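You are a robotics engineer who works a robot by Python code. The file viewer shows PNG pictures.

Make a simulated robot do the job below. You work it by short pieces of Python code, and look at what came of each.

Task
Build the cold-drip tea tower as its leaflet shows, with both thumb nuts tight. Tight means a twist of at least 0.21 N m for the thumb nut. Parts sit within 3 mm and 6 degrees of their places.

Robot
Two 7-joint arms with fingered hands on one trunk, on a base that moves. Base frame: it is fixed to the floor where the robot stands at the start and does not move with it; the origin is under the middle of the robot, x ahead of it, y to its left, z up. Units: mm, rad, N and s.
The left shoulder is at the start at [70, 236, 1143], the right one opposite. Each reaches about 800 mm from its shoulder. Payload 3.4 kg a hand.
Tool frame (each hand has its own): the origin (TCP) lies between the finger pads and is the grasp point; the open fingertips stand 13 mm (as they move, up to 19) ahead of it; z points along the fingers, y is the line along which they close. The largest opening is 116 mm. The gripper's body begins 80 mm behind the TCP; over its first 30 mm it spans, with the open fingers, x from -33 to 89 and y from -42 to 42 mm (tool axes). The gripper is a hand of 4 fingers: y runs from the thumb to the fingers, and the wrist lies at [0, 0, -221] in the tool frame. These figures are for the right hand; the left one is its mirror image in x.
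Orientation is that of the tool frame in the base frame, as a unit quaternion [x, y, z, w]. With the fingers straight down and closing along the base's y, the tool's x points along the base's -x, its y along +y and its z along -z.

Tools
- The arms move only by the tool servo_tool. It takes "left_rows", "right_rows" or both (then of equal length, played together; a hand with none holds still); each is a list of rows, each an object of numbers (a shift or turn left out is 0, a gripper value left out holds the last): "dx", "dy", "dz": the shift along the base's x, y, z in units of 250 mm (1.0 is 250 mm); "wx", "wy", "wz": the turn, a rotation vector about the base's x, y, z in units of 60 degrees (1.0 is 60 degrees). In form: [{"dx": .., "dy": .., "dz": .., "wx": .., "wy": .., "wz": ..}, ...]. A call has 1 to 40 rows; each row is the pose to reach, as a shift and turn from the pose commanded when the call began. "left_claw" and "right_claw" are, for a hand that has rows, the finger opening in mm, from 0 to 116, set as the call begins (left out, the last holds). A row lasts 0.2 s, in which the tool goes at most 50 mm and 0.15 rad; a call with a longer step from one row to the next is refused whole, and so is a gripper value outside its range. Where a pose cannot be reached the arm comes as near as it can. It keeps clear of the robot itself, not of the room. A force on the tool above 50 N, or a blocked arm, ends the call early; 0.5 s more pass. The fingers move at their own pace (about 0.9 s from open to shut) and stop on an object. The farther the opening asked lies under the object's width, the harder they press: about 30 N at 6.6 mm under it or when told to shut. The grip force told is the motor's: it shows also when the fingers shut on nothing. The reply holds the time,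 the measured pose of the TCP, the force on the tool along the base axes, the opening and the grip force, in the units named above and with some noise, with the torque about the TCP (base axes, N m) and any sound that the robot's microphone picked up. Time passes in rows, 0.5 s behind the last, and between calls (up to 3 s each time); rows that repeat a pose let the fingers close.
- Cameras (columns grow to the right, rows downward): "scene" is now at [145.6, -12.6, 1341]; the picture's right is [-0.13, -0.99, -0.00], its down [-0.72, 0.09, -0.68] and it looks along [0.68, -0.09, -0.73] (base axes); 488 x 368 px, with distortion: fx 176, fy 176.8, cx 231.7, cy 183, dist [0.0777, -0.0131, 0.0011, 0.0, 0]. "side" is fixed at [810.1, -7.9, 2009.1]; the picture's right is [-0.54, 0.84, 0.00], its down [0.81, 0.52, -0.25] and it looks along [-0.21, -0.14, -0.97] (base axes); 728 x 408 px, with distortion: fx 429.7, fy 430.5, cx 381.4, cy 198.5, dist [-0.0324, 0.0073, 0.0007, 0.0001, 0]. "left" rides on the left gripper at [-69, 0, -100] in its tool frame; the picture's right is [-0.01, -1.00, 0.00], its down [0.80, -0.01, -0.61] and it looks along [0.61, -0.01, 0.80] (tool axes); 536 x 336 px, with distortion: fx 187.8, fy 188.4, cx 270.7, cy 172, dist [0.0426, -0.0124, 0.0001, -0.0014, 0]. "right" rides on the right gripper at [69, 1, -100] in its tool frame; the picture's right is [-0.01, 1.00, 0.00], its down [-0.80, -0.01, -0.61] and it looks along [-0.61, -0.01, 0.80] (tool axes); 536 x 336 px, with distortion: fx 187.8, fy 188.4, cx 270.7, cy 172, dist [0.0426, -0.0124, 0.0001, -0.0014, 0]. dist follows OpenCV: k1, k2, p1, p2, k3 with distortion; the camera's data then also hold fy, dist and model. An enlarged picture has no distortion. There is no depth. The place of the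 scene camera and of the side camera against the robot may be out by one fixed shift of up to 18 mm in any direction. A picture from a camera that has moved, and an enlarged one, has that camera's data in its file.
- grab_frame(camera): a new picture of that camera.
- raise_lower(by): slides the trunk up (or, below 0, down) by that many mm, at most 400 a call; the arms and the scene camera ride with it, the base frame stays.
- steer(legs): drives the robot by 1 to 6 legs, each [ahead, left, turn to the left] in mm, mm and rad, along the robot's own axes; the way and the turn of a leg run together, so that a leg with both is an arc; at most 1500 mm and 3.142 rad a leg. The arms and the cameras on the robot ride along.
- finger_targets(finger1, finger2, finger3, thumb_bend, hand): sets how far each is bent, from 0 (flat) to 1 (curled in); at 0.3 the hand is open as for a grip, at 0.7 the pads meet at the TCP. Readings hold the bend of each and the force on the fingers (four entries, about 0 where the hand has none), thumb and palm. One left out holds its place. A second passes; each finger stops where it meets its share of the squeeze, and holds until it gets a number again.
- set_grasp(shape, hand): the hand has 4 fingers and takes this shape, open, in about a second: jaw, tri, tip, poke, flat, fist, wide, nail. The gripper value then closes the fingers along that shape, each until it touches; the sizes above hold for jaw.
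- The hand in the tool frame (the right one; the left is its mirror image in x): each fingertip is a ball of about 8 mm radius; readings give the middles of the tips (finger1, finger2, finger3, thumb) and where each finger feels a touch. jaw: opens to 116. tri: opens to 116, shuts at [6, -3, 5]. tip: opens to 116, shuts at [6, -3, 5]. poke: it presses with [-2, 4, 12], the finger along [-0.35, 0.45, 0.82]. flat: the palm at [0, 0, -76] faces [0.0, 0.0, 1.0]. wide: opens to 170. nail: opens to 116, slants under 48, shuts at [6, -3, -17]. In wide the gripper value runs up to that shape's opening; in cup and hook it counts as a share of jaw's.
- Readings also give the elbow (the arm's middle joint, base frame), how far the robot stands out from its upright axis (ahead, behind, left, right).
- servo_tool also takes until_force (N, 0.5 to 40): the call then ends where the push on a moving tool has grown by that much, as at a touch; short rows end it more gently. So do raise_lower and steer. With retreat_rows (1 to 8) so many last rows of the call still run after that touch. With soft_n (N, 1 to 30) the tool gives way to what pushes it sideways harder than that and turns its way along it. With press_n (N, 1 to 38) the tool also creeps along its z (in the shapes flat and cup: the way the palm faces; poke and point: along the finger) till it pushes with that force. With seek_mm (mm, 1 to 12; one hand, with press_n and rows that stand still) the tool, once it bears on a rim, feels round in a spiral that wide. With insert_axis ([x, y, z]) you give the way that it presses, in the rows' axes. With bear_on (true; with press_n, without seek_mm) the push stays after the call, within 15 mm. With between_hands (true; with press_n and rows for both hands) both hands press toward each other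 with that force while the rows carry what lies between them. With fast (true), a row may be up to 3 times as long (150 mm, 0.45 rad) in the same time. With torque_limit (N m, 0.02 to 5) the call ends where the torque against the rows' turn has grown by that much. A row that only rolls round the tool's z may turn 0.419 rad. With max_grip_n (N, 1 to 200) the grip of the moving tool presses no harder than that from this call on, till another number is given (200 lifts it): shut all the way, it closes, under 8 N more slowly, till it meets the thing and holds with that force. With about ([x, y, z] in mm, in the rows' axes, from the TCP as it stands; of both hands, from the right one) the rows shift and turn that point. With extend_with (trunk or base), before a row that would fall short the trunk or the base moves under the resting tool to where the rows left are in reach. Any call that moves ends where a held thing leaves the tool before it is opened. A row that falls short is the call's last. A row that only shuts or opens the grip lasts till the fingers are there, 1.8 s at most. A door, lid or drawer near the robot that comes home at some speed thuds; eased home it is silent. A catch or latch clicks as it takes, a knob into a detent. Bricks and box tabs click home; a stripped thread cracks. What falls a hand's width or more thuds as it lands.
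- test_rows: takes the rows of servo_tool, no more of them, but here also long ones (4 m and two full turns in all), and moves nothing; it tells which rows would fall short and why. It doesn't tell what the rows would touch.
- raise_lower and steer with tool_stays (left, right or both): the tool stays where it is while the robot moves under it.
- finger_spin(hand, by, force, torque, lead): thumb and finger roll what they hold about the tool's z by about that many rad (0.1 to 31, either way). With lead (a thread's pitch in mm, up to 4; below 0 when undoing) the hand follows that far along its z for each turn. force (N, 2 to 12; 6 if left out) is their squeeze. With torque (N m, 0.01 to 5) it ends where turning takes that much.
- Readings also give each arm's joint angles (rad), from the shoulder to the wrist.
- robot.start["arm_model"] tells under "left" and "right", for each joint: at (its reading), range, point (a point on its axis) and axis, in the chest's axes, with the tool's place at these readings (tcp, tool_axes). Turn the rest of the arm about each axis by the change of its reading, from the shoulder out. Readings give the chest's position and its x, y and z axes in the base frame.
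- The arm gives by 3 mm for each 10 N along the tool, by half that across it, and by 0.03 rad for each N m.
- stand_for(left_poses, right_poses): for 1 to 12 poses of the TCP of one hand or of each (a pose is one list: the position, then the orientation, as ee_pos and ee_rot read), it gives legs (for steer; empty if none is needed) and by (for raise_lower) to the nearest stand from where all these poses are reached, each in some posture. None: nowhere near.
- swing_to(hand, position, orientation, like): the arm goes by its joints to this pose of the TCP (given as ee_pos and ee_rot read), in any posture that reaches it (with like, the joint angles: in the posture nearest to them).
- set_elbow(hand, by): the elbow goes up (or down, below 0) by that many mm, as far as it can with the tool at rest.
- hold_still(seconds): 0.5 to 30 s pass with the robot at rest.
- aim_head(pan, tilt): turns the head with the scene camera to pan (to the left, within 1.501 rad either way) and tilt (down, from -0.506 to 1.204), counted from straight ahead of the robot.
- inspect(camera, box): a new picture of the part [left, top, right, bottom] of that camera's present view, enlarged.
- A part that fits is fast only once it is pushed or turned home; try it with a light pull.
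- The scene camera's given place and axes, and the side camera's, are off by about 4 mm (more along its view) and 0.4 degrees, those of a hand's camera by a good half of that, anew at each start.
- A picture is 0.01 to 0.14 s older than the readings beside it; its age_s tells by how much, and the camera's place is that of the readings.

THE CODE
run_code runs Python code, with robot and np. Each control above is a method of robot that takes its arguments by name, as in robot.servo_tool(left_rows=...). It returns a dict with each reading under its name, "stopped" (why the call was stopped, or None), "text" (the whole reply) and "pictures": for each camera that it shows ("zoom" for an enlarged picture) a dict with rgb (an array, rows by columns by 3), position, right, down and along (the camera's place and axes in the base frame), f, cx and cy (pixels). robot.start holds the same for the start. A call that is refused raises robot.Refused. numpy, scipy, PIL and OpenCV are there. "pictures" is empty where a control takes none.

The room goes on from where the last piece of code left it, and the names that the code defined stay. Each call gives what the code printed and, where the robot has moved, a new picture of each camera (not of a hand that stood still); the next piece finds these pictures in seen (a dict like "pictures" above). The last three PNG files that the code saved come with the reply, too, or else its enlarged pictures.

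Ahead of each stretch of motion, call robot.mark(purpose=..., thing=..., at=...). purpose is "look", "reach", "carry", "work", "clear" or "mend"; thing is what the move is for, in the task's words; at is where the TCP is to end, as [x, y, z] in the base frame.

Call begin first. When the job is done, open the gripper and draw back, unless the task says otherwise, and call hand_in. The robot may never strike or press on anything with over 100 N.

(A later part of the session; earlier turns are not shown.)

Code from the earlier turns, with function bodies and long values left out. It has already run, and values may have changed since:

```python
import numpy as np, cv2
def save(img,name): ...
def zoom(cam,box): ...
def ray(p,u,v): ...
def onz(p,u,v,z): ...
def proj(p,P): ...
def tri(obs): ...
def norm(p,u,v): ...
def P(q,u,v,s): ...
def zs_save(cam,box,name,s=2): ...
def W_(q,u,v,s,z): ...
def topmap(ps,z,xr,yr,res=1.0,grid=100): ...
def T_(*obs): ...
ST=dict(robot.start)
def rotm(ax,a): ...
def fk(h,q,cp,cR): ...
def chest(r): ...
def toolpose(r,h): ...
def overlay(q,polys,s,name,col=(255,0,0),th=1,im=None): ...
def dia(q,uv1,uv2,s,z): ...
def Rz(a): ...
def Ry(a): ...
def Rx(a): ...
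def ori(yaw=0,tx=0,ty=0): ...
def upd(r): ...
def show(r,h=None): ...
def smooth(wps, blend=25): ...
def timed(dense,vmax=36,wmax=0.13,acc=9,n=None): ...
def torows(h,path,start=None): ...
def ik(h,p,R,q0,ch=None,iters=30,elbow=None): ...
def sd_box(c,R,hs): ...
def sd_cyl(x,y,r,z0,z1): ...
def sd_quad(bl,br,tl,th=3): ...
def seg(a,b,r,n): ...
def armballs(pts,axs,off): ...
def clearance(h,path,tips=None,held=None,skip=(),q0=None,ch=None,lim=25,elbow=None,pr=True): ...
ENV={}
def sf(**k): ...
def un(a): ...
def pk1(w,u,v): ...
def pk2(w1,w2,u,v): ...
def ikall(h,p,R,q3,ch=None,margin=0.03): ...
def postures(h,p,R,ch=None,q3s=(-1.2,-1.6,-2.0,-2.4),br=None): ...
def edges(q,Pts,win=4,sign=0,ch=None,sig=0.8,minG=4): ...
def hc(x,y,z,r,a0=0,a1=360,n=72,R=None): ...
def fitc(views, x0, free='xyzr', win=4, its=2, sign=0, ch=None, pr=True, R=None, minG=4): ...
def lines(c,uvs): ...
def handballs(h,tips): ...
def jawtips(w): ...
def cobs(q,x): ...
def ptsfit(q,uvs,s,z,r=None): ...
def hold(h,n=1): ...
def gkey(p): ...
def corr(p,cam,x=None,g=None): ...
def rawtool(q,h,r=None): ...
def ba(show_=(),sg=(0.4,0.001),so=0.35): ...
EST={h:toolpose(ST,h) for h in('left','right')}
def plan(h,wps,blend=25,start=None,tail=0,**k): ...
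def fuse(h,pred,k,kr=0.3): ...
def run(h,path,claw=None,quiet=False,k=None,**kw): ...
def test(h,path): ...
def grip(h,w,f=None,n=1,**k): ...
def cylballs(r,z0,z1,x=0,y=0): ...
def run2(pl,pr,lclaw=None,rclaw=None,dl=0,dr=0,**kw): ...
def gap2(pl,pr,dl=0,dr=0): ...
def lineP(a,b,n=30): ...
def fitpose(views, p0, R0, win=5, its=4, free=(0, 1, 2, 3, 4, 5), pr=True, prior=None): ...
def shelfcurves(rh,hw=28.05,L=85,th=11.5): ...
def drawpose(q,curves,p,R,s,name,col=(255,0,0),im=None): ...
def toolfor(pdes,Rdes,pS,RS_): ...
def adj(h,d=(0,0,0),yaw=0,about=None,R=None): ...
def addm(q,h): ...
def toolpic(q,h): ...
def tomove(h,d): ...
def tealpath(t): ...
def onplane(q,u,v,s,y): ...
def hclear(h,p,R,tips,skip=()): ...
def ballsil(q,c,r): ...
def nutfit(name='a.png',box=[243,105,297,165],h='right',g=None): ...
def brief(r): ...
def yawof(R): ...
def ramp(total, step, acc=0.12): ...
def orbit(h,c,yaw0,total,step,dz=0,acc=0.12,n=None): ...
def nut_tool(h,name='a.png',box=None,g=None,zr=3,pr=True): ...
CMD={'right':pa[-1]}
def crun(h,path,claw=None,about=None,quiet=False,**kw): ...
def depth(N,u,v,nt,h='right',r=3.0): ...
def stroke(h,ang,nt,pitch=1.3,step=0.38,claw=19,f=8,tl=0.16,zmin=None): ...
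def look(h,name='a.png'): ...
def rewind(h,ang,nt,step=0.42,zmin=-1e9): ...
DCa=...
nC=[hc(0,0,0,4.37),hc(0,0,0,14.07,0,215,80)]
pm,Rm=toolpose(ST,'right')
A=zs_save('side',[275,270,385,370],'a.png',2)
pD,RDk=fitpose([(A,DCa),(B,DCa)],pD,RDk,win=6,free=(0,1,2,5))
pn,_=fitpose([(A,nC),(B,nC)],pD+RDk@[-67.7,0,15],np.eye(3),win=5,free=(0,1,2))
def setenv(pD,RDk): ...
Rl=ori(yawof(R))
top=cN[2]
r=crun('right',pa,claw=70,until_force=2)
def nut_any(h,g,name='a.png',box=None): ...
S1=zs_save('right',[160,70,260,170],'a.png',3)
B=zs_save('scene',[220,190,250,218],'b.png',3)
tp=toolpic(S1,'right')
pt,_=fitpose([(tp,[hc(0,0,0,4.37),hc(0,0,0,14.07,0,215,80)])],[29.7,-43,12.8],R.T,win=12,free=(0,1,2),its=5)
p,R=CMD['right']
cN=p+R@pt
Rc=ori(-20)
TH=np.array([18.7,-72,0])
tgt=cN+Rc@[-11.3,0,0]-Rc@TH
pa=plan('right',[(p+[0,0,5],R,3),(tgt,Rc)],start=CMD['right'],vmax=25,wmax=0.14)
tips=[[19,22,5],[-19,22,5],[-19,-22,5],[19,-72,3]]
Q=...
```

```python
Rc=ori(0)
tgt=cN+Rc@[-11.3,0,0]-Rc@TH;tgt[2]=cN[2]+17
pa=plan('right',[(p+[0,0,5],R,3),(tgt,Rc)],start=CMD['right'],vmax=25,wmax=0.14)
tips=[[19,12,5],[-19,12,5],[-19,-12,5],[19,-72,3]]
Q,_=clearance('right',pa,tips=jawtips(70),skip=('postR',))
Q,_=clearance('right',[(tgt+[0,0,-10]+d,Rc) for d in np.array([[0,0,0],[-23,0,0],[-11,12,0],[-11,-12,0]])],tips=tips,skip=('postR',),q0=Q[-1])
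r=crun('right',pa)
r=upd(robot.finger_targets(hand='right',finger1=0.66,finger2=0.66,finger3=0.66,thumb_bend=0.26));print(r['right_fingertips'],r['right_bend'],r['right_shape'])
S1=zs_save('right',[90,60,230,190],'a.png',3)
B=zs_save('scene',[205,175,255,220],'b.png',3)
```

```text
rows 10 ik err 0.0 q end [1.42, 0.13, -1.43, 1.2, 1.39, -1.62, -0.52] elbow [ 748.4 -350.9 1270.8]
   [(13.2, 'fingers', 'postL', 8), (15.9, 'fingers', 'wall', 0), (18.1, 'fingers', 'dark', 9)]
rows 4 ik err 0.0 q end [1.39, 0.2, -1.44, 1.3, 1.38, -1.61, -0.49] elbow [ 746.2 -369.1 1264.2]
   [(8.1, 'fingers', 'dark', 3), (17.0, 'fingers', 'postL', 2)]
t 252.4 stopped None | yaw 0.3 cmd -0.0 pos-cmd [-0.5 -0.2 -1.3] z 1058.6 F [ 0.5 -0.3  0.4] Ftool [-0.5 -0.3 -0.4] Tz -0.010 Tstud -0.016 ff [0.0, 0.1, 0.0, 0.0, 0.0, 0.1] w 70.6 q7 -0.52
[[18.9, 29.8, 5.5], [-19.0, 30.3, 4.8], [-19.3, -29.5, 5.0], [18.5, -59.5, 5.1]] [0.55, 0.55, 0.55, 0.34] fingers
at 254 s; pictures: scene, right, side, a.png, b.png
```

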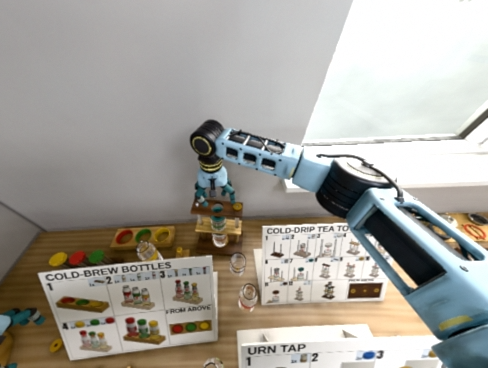

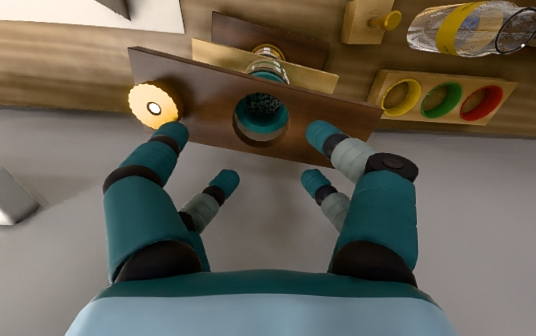

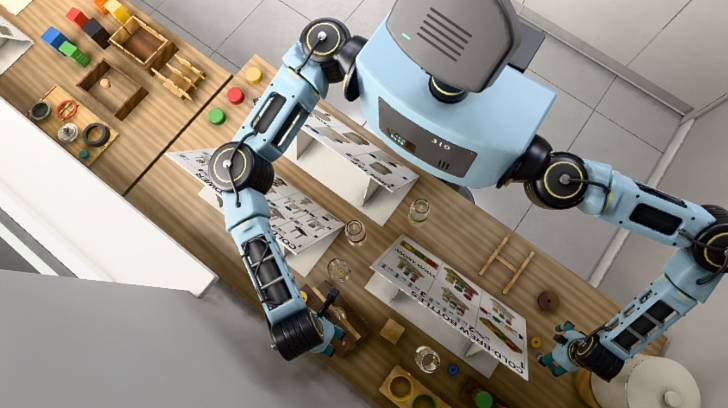

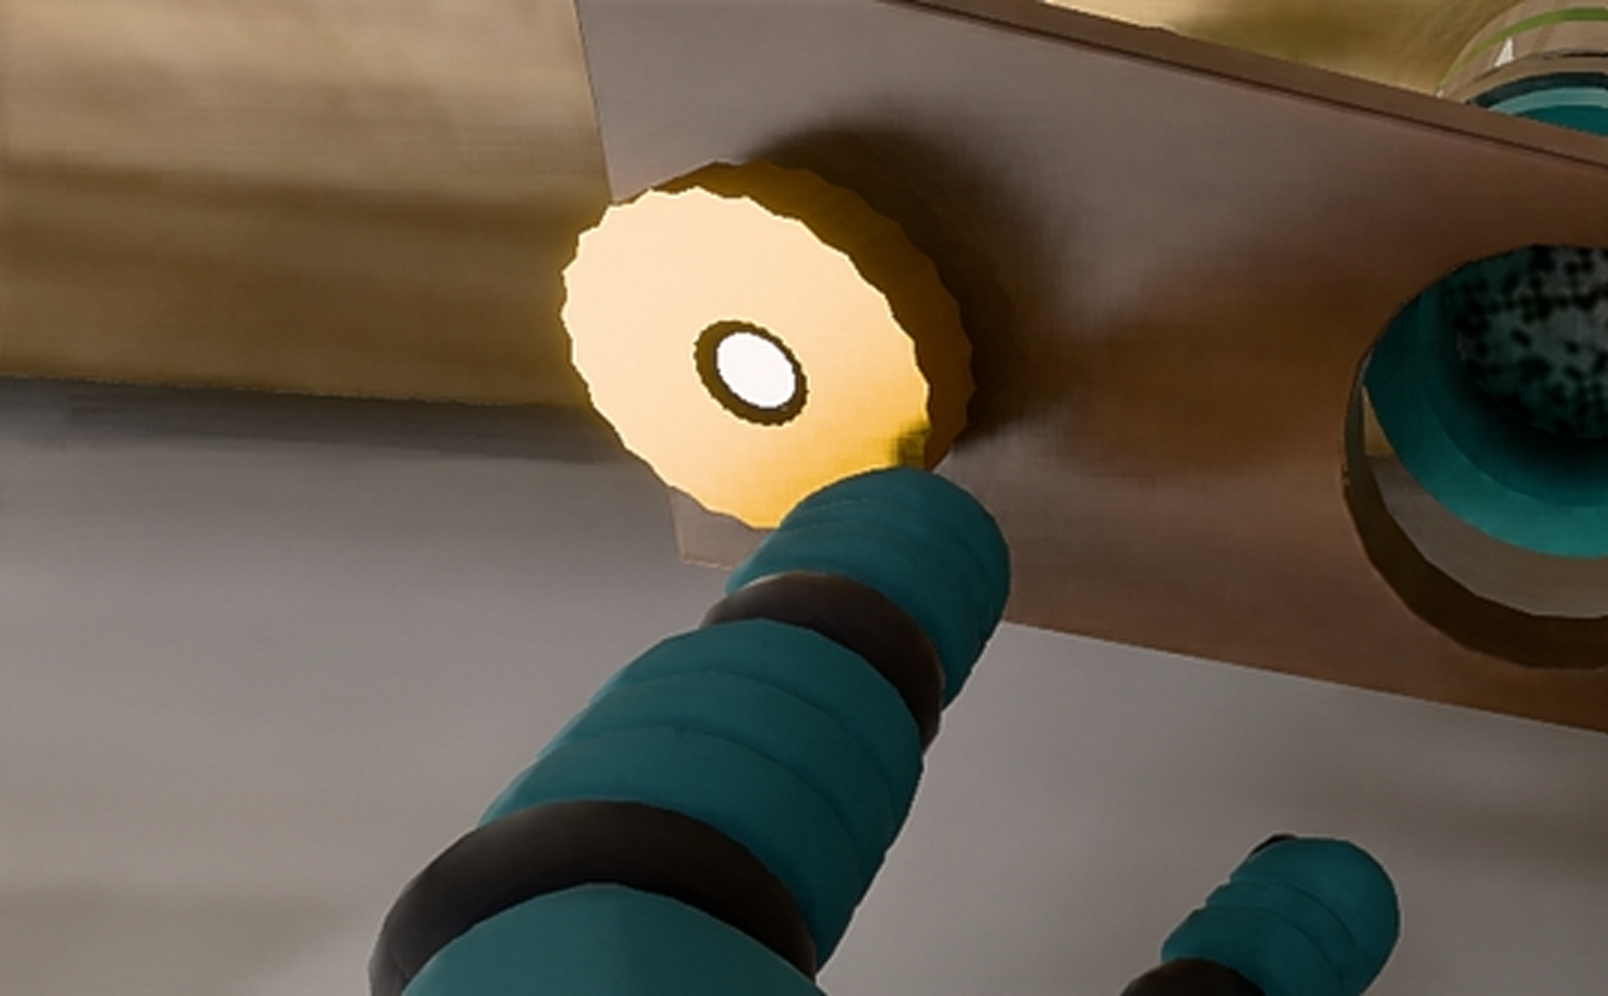

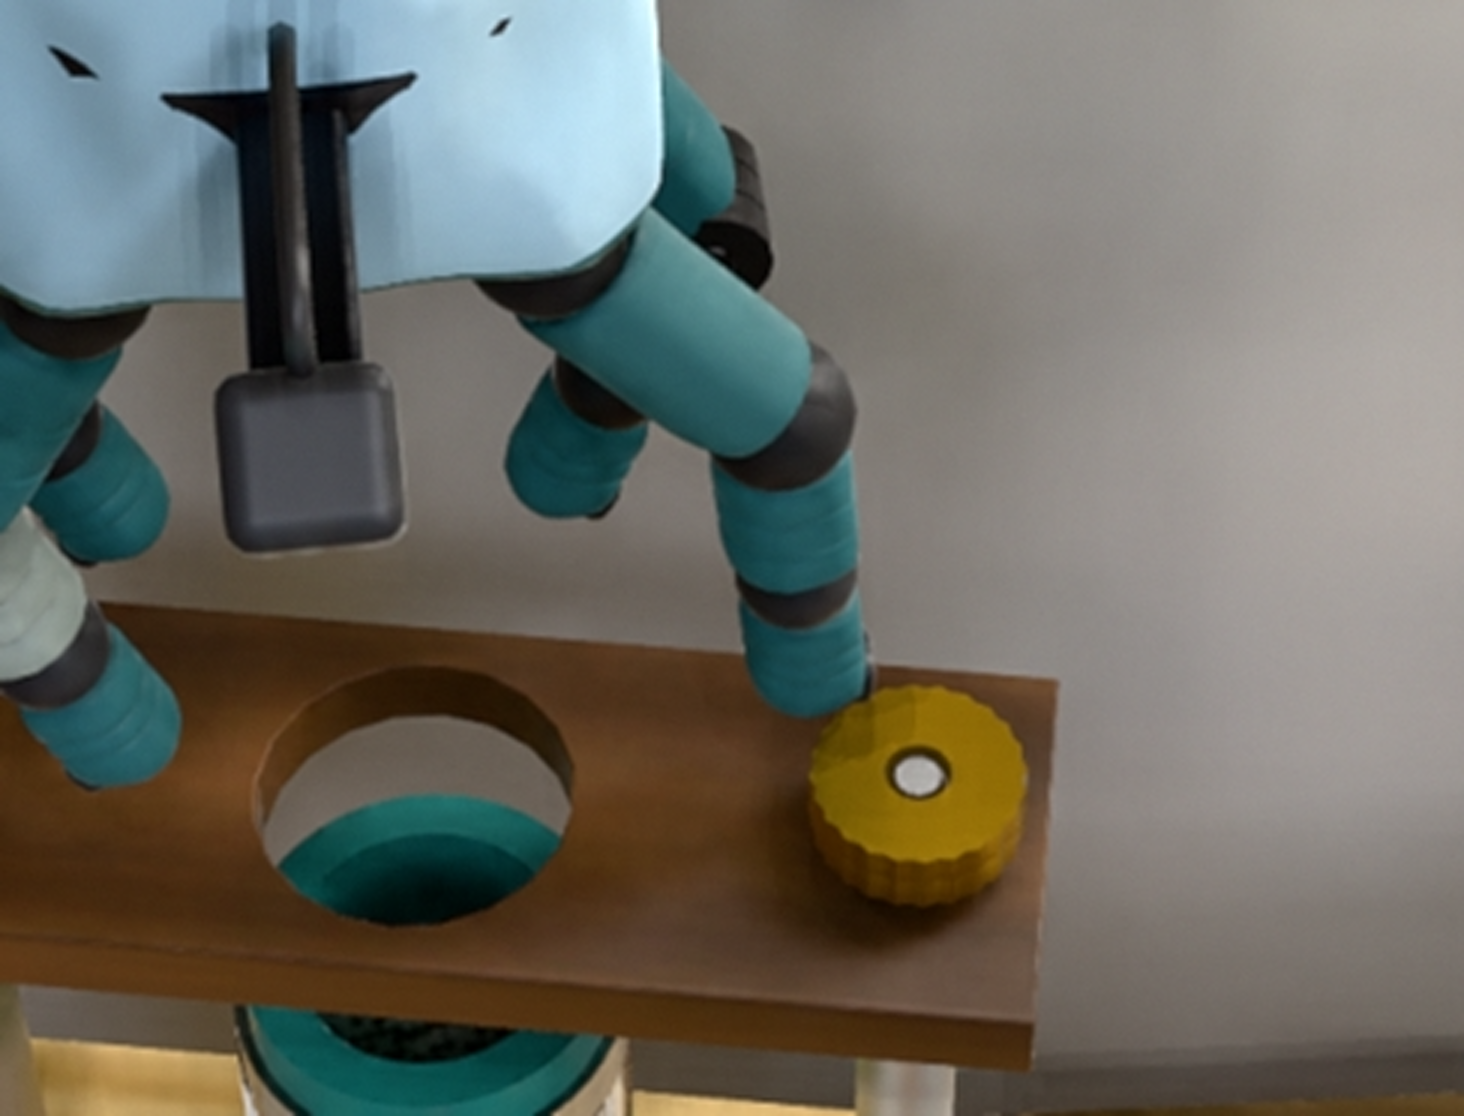

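```python
g=robot.grab_frame(camera='right');print([k for k in g.keys()]);print(g.get('right_fingertips'),g.get('right_bend'),g.get('time'))
S1=zs_save('right',[90,60,230,190],'a.png',3)
B=zs_save('scene',[222,195,246,215],'b.png',3)
tp=toolpic(S1,'right');p,R=toolpose(ST,'right')
pt,_=fitpose([(tp,[hc(0,0,0,4.37),hc(0,0,0,14.07,100,300,80)])],[30,-72,16],R.T,win=12,free=(0,1,2),its=5)
im=drawpose(tp,[hc(0,0,0,4.37),hc(0,0,0,14.07)],pt,R.T,3,None);overlay(tp,[ballsil(tp,t,7.5) for t in np.array(ST['right_fingertips'])],3,'a.png',im=im)
```

```text
['stopped', 'text', 'taken', 'pictures']
None None None
pose [30.04, -72.79, 16.75] rot deg [0.0, 0.0, 0.0] med px 0.26 n 152
at 254 s; pictures: b.png, a.png
```

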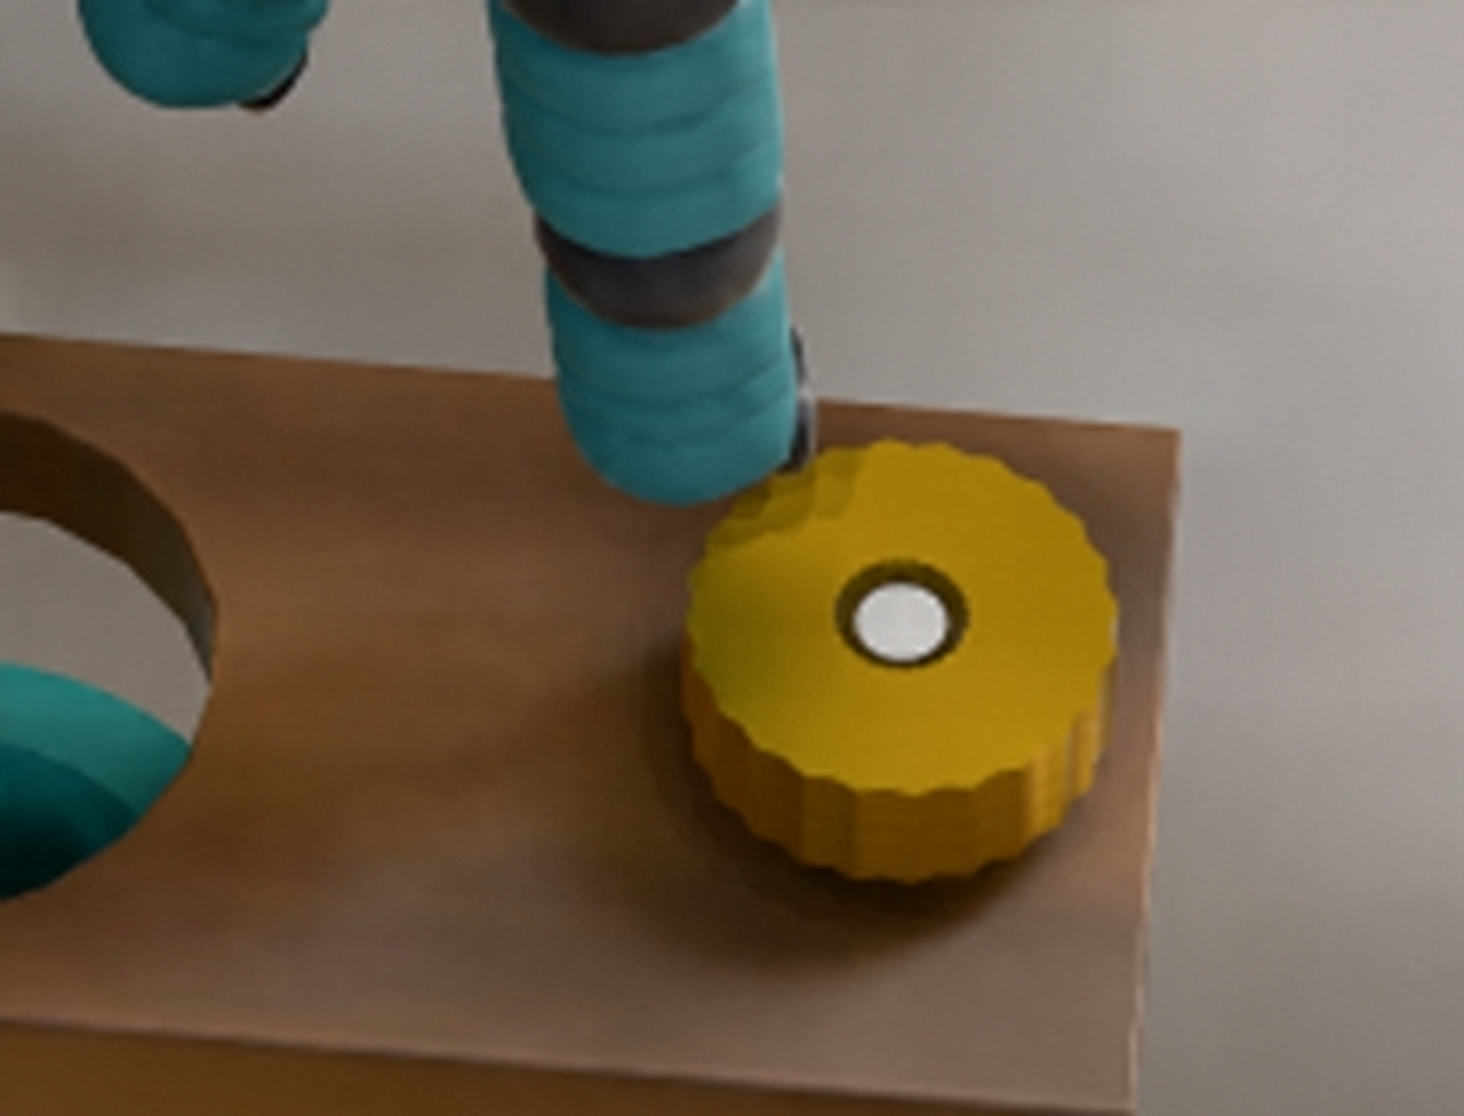

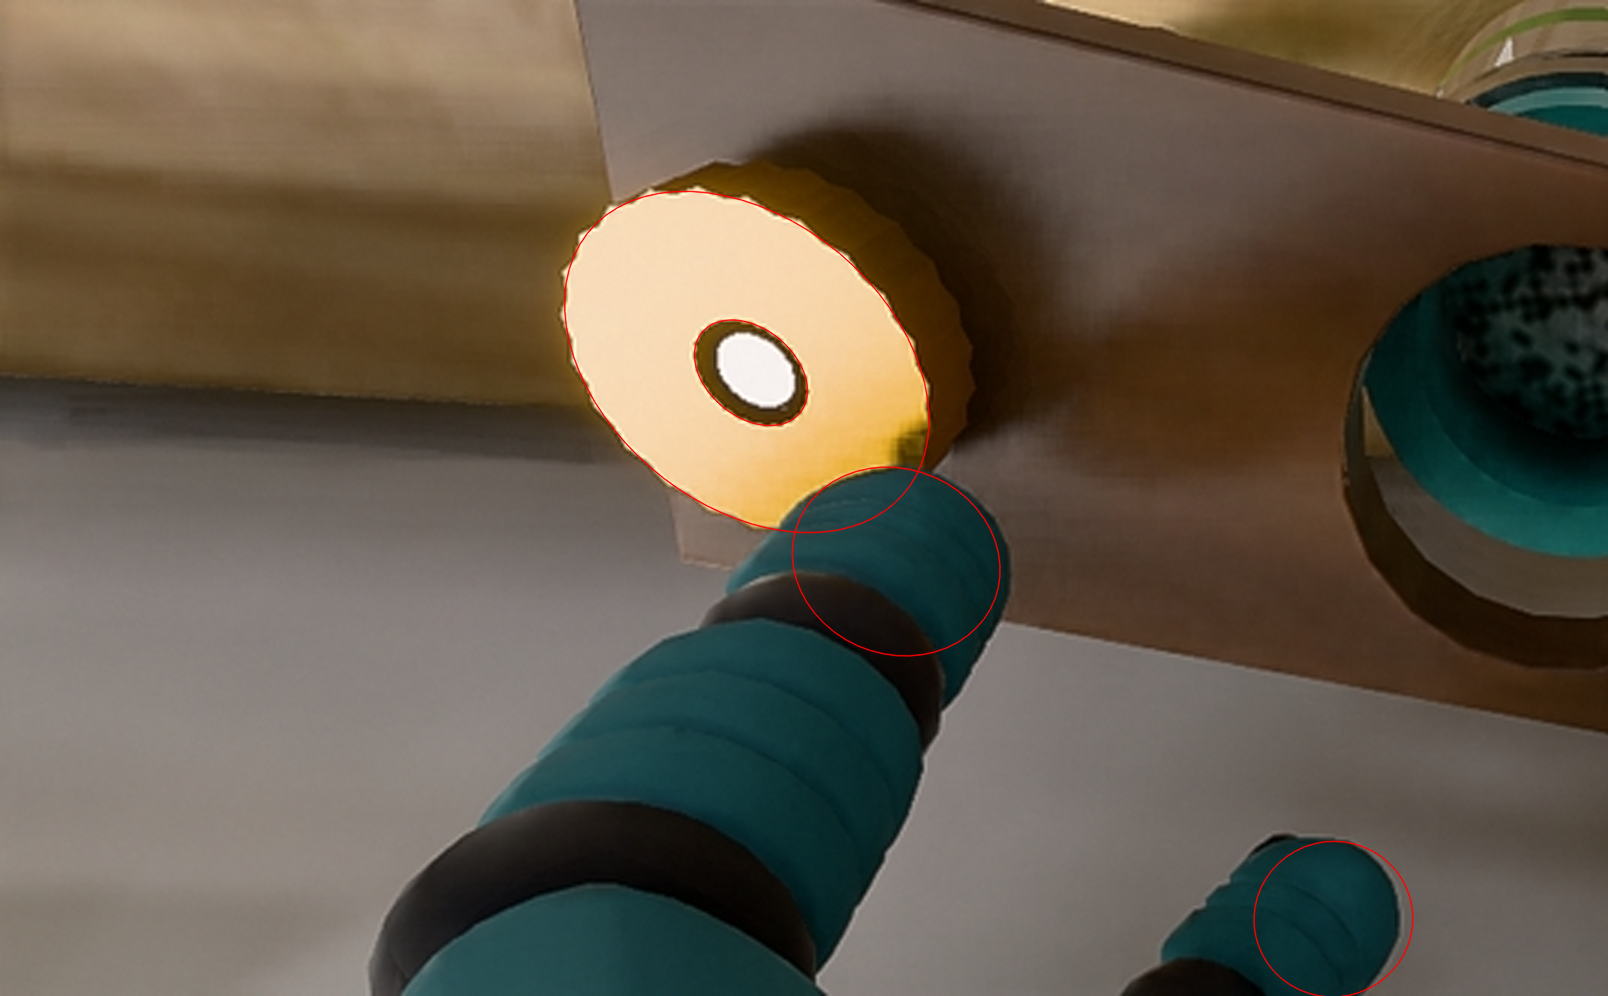

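```python
p,R=CMD['right'];cN=p+R@pt;TH=np.array([18.5,-59.3,0])
u=un((TH-pt)*[1,1,0]);tgt=cN+R@(u*11.0)-R@TH
pa=[(np.r_[tgt[:2],p[2]-d],R) for d in (0.5,2,3.5,5,6.5,8)];pa[0]=((p+pa[0][0])/2,R)
r=crun('right',pa,until_force=2)
print(r['right_fingertips'],r.get('right_touch'),r['right_bend'])
def nut_side(h,g,box,arc=(100,300),name='a.png',win=10):
    S=zs_save(h,box,name,3);tp=toolpic(S,h);R=toolpose(ST,h)[1]
    C=[hc(0,0,0,4.37),hc(0,0,0,14.07,*arc,80)]
    pt,_=fitpose([(tp,C)],g,R.T,win=win,free=(0,1,2),its=5)
    im=drawpose(tp,[hc(0,0,0,4.37),hc(0,0,0,14.07)],pt,R.T,3,None);overlay(tp,[ballsil(tp,t,7.5) for t in np.array(ST[h+'_fingertips'])],3,name,im=im)
    return pt
p,R=CMD['right'];pt=nut_side('right',R.T@(cN-p),[100,70,230,180])
B=zs_save('scene',[222,195,246,215],'b.png',3)
```

```text
t 255.8 stopped stopped in row 6 (right hand): the force on the tool changed by as much as was asked; the commanded pose now lies on the row's line, as far along as the tool got | yaw 0.2 cmd -0.0 pos-cmd [-1.4 -0.7 -0. ] z 1052.8 F [0.5 0.6 3.1] Ftool [-0.5  0.6 -3.1] Tz 0.010 Tstud 0.021 ff [0.0, 0.1, 0.0, 0.0, 2.5, 0.0] w 68.4 q7 -0.50
[[18.8, 14.2, 4.5], [-18.4, 13.9, 5.7], [-18.9, -14.0, 5.0], [19.2, -68.3, 3.9]] [None, None, None, [19.0, -68.5, 9.5]] [0.66, 0.65, 0.66, 0.14]
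pose [24.54, -67.02, 9.93] rot deg [0.0, 0.0, 0.0] med px 0.31 n 122
at 256 s; pictures: scene, right, side, a.png, b.png
```

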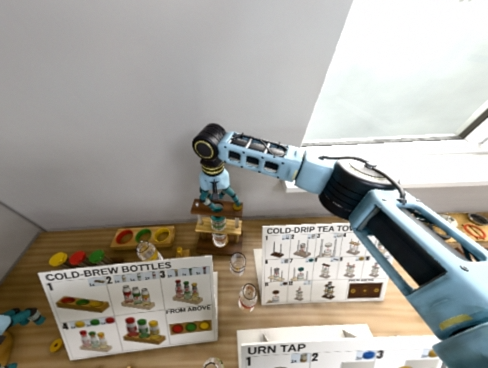

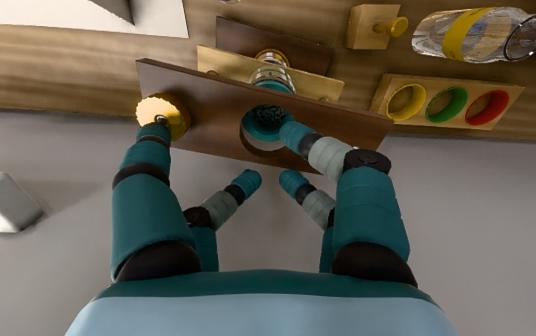

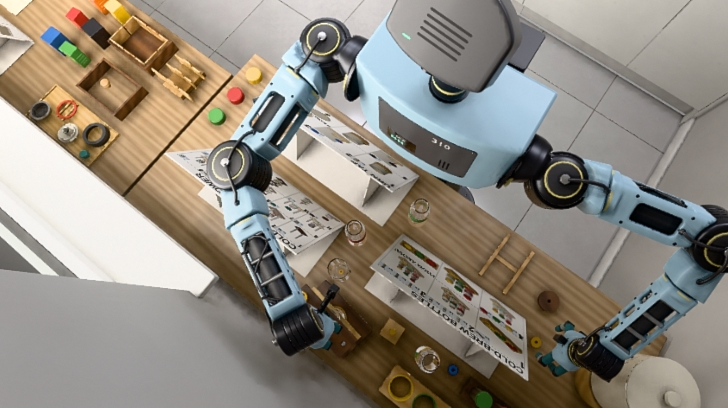

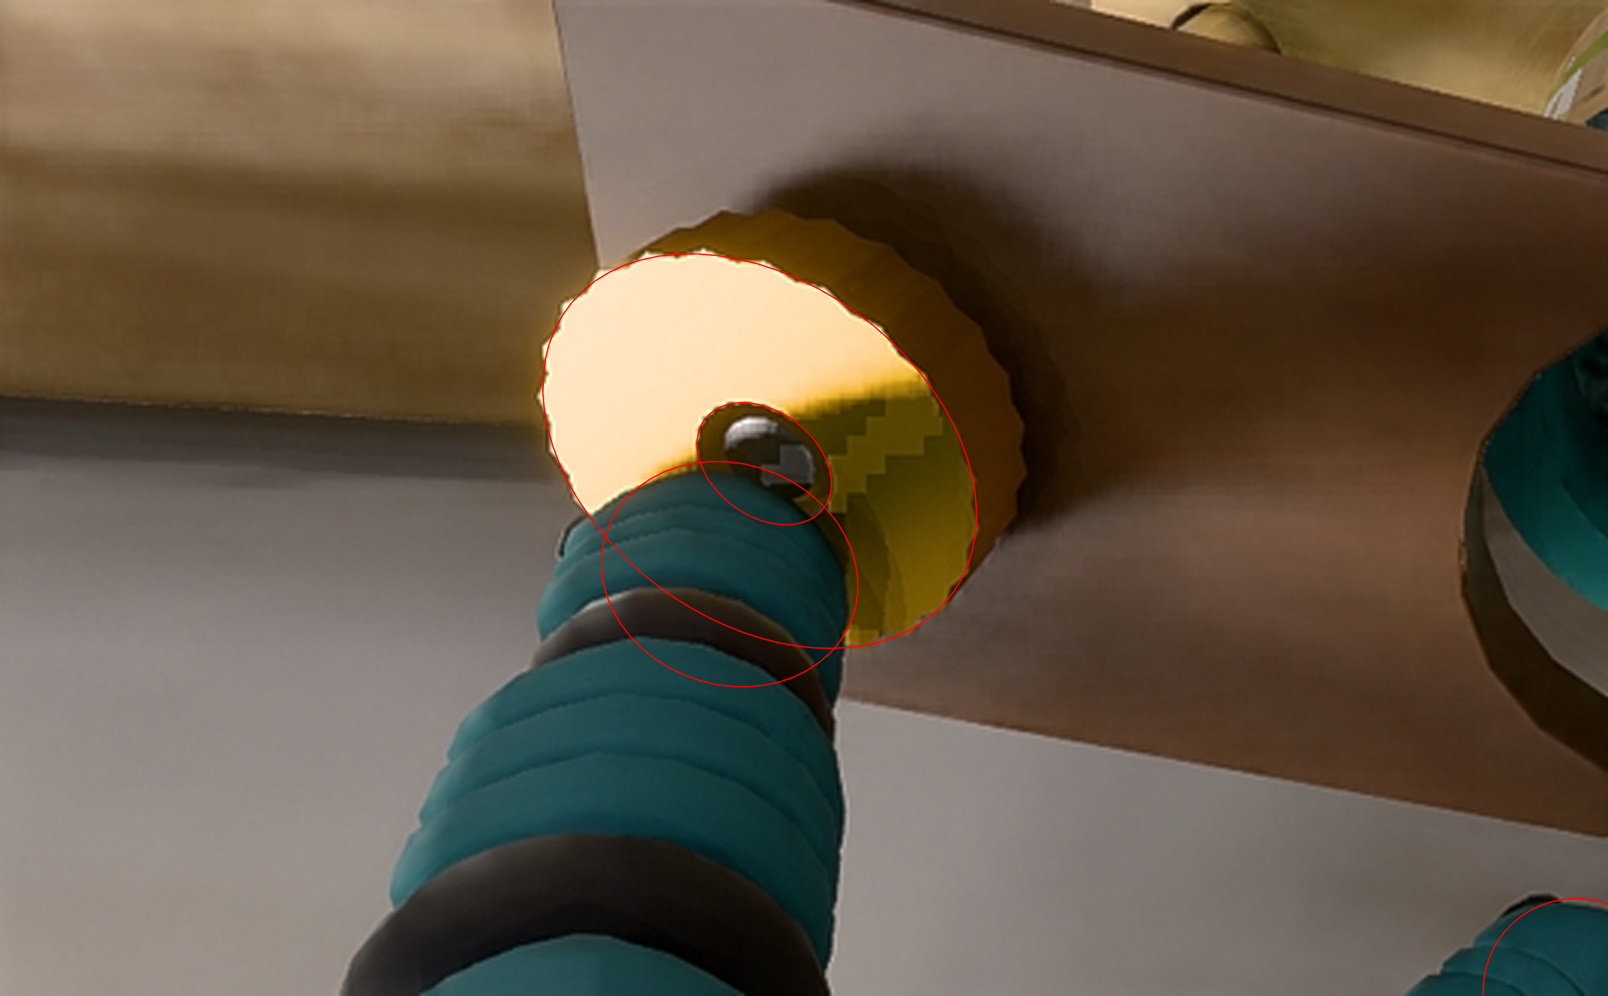

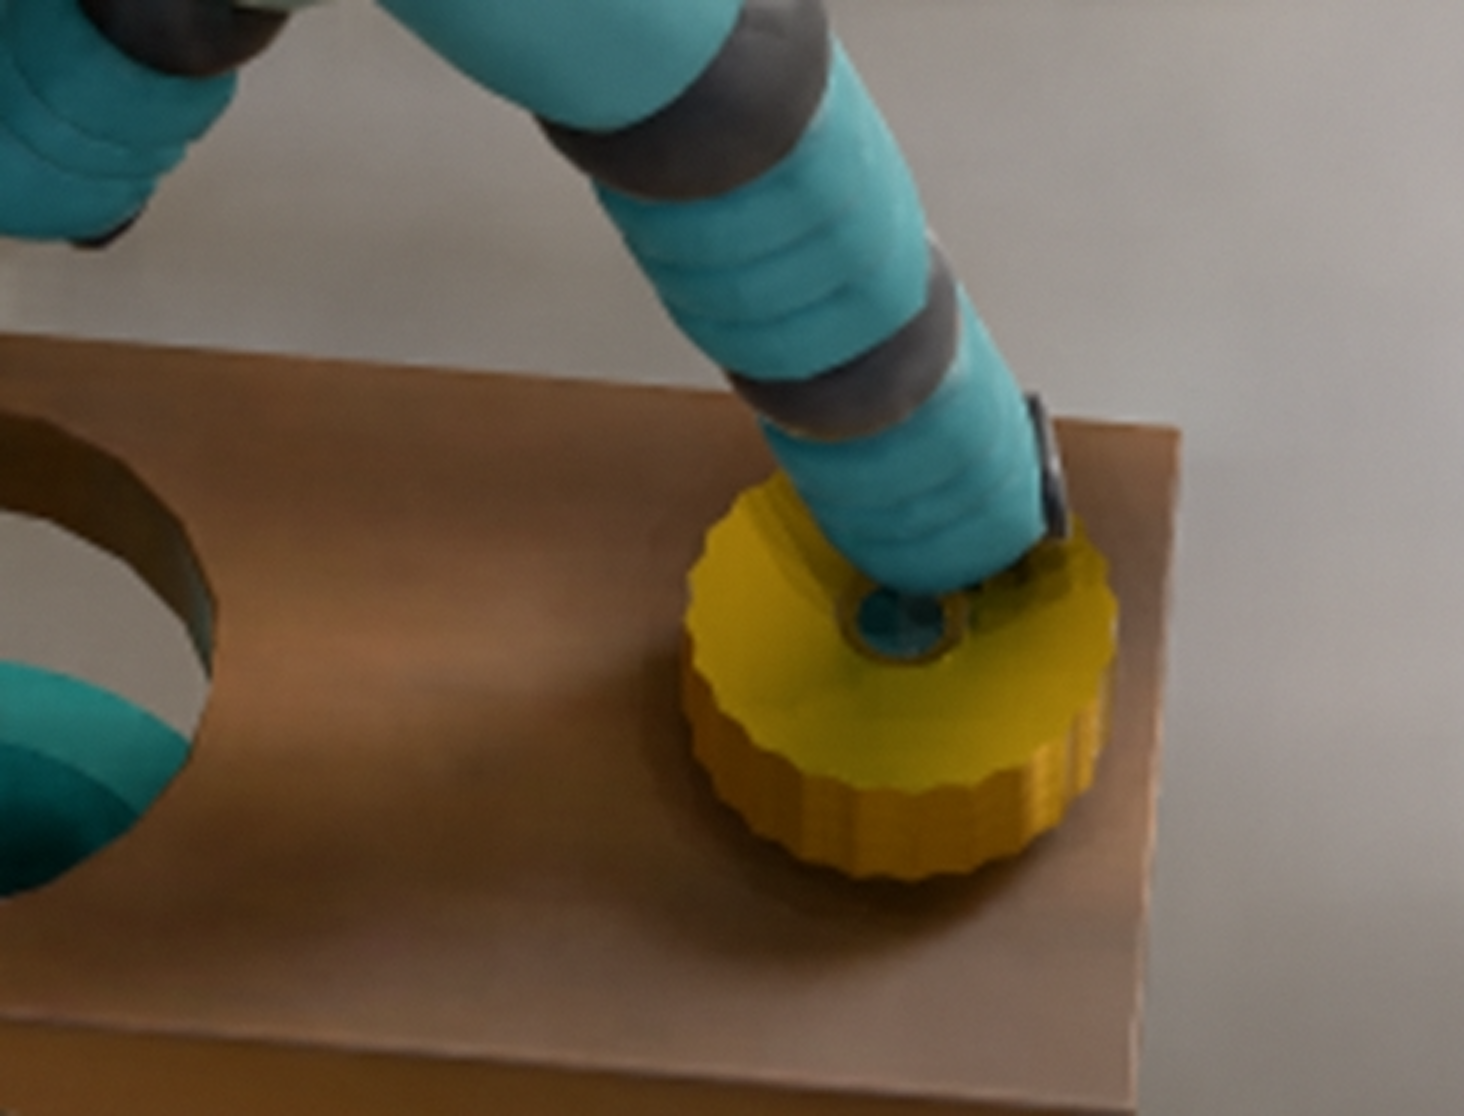

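```python
def crank(h,pt,turns,tip=None,rad=11.3,per=14,press=2.5,pitch=1.25,**kw):
    p,R=CMD[h];tip=np.array(ST[h+'_fingertips'][3]) if tip is None else np.array(tip,float)
    d=R@((tip-pt)*[1,1,0]);r0=np.hypot(d[0],d[1]);a0=np.arctan2(d[1],d[0]);pa=[]
    angs=ramp(turns*2*np.pi,2*np.pi/per,acc=0.15)
    if abs(r0-rad)>2.5: angs=np.r_[0.02,angs]
    for i,a in enumerate(angs):
        rr=r0+(rad-r0)*min(1,(i+1)/2.)
        pa.append((p+np.array([rr*np.cos(a0-a),rr*np.sin(a0-a),0])-[d[0],d[1],0]-[0,0,pitch*a/6.283*0.8],R))
    print('rows',len(pa),'r0 %.1f'%r0)
    z0=toolpose(ST,h)[0][2];r=crun(h,pa,press_n=press,**kw);z1=toolpose(ST,h)[0][2]
    CMD[h]=(np.r_[CMD[h][0][:2],z1],CMD[h][1]);EST[h]=CMD[h]
    print(r[h+'_fingertips'][3],r.get(h+'_touch'),'dz %.1f'%(z1-z0))
    return r,p+R@pt
r,cN=crank('right',pt,1.5,tip=[19,-68.5,0])
p,R=CMD['right'];g=R.T@(cN-p);g[2]=10
pt=nut_side('right',g,[70,80,210,200],arc=(130,400))
B=zs_save('scene',[222,195,246,215],'b.png',3)
```

```text
rows 25 r0 5.7
t 261.3 stopped None | yaw 0.2 cmd -0.0 pos-cmd [-2.9  0.5  0.2] z 1051.5 F [ 0.2 -1.3  2.2] Ftool [-0.2 -1.3 -2.2] Tz 0.040 Tstud 0.016 ff [0.0, 0.0, 0.0, 0.0, 2.1, 0.0] w 69.0 q7 -0.45
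[18.5, -70.6, 3.2] [None, None, None, [17.8, -69.6, 9.9]] dz -1.3
pose [8.38, -71.21, 8.89] rot deg [0.0, 0.0, 0.0] med px 0.36 n 86
at 261 s; pictures: scene, right, side, a.png, b.png
```

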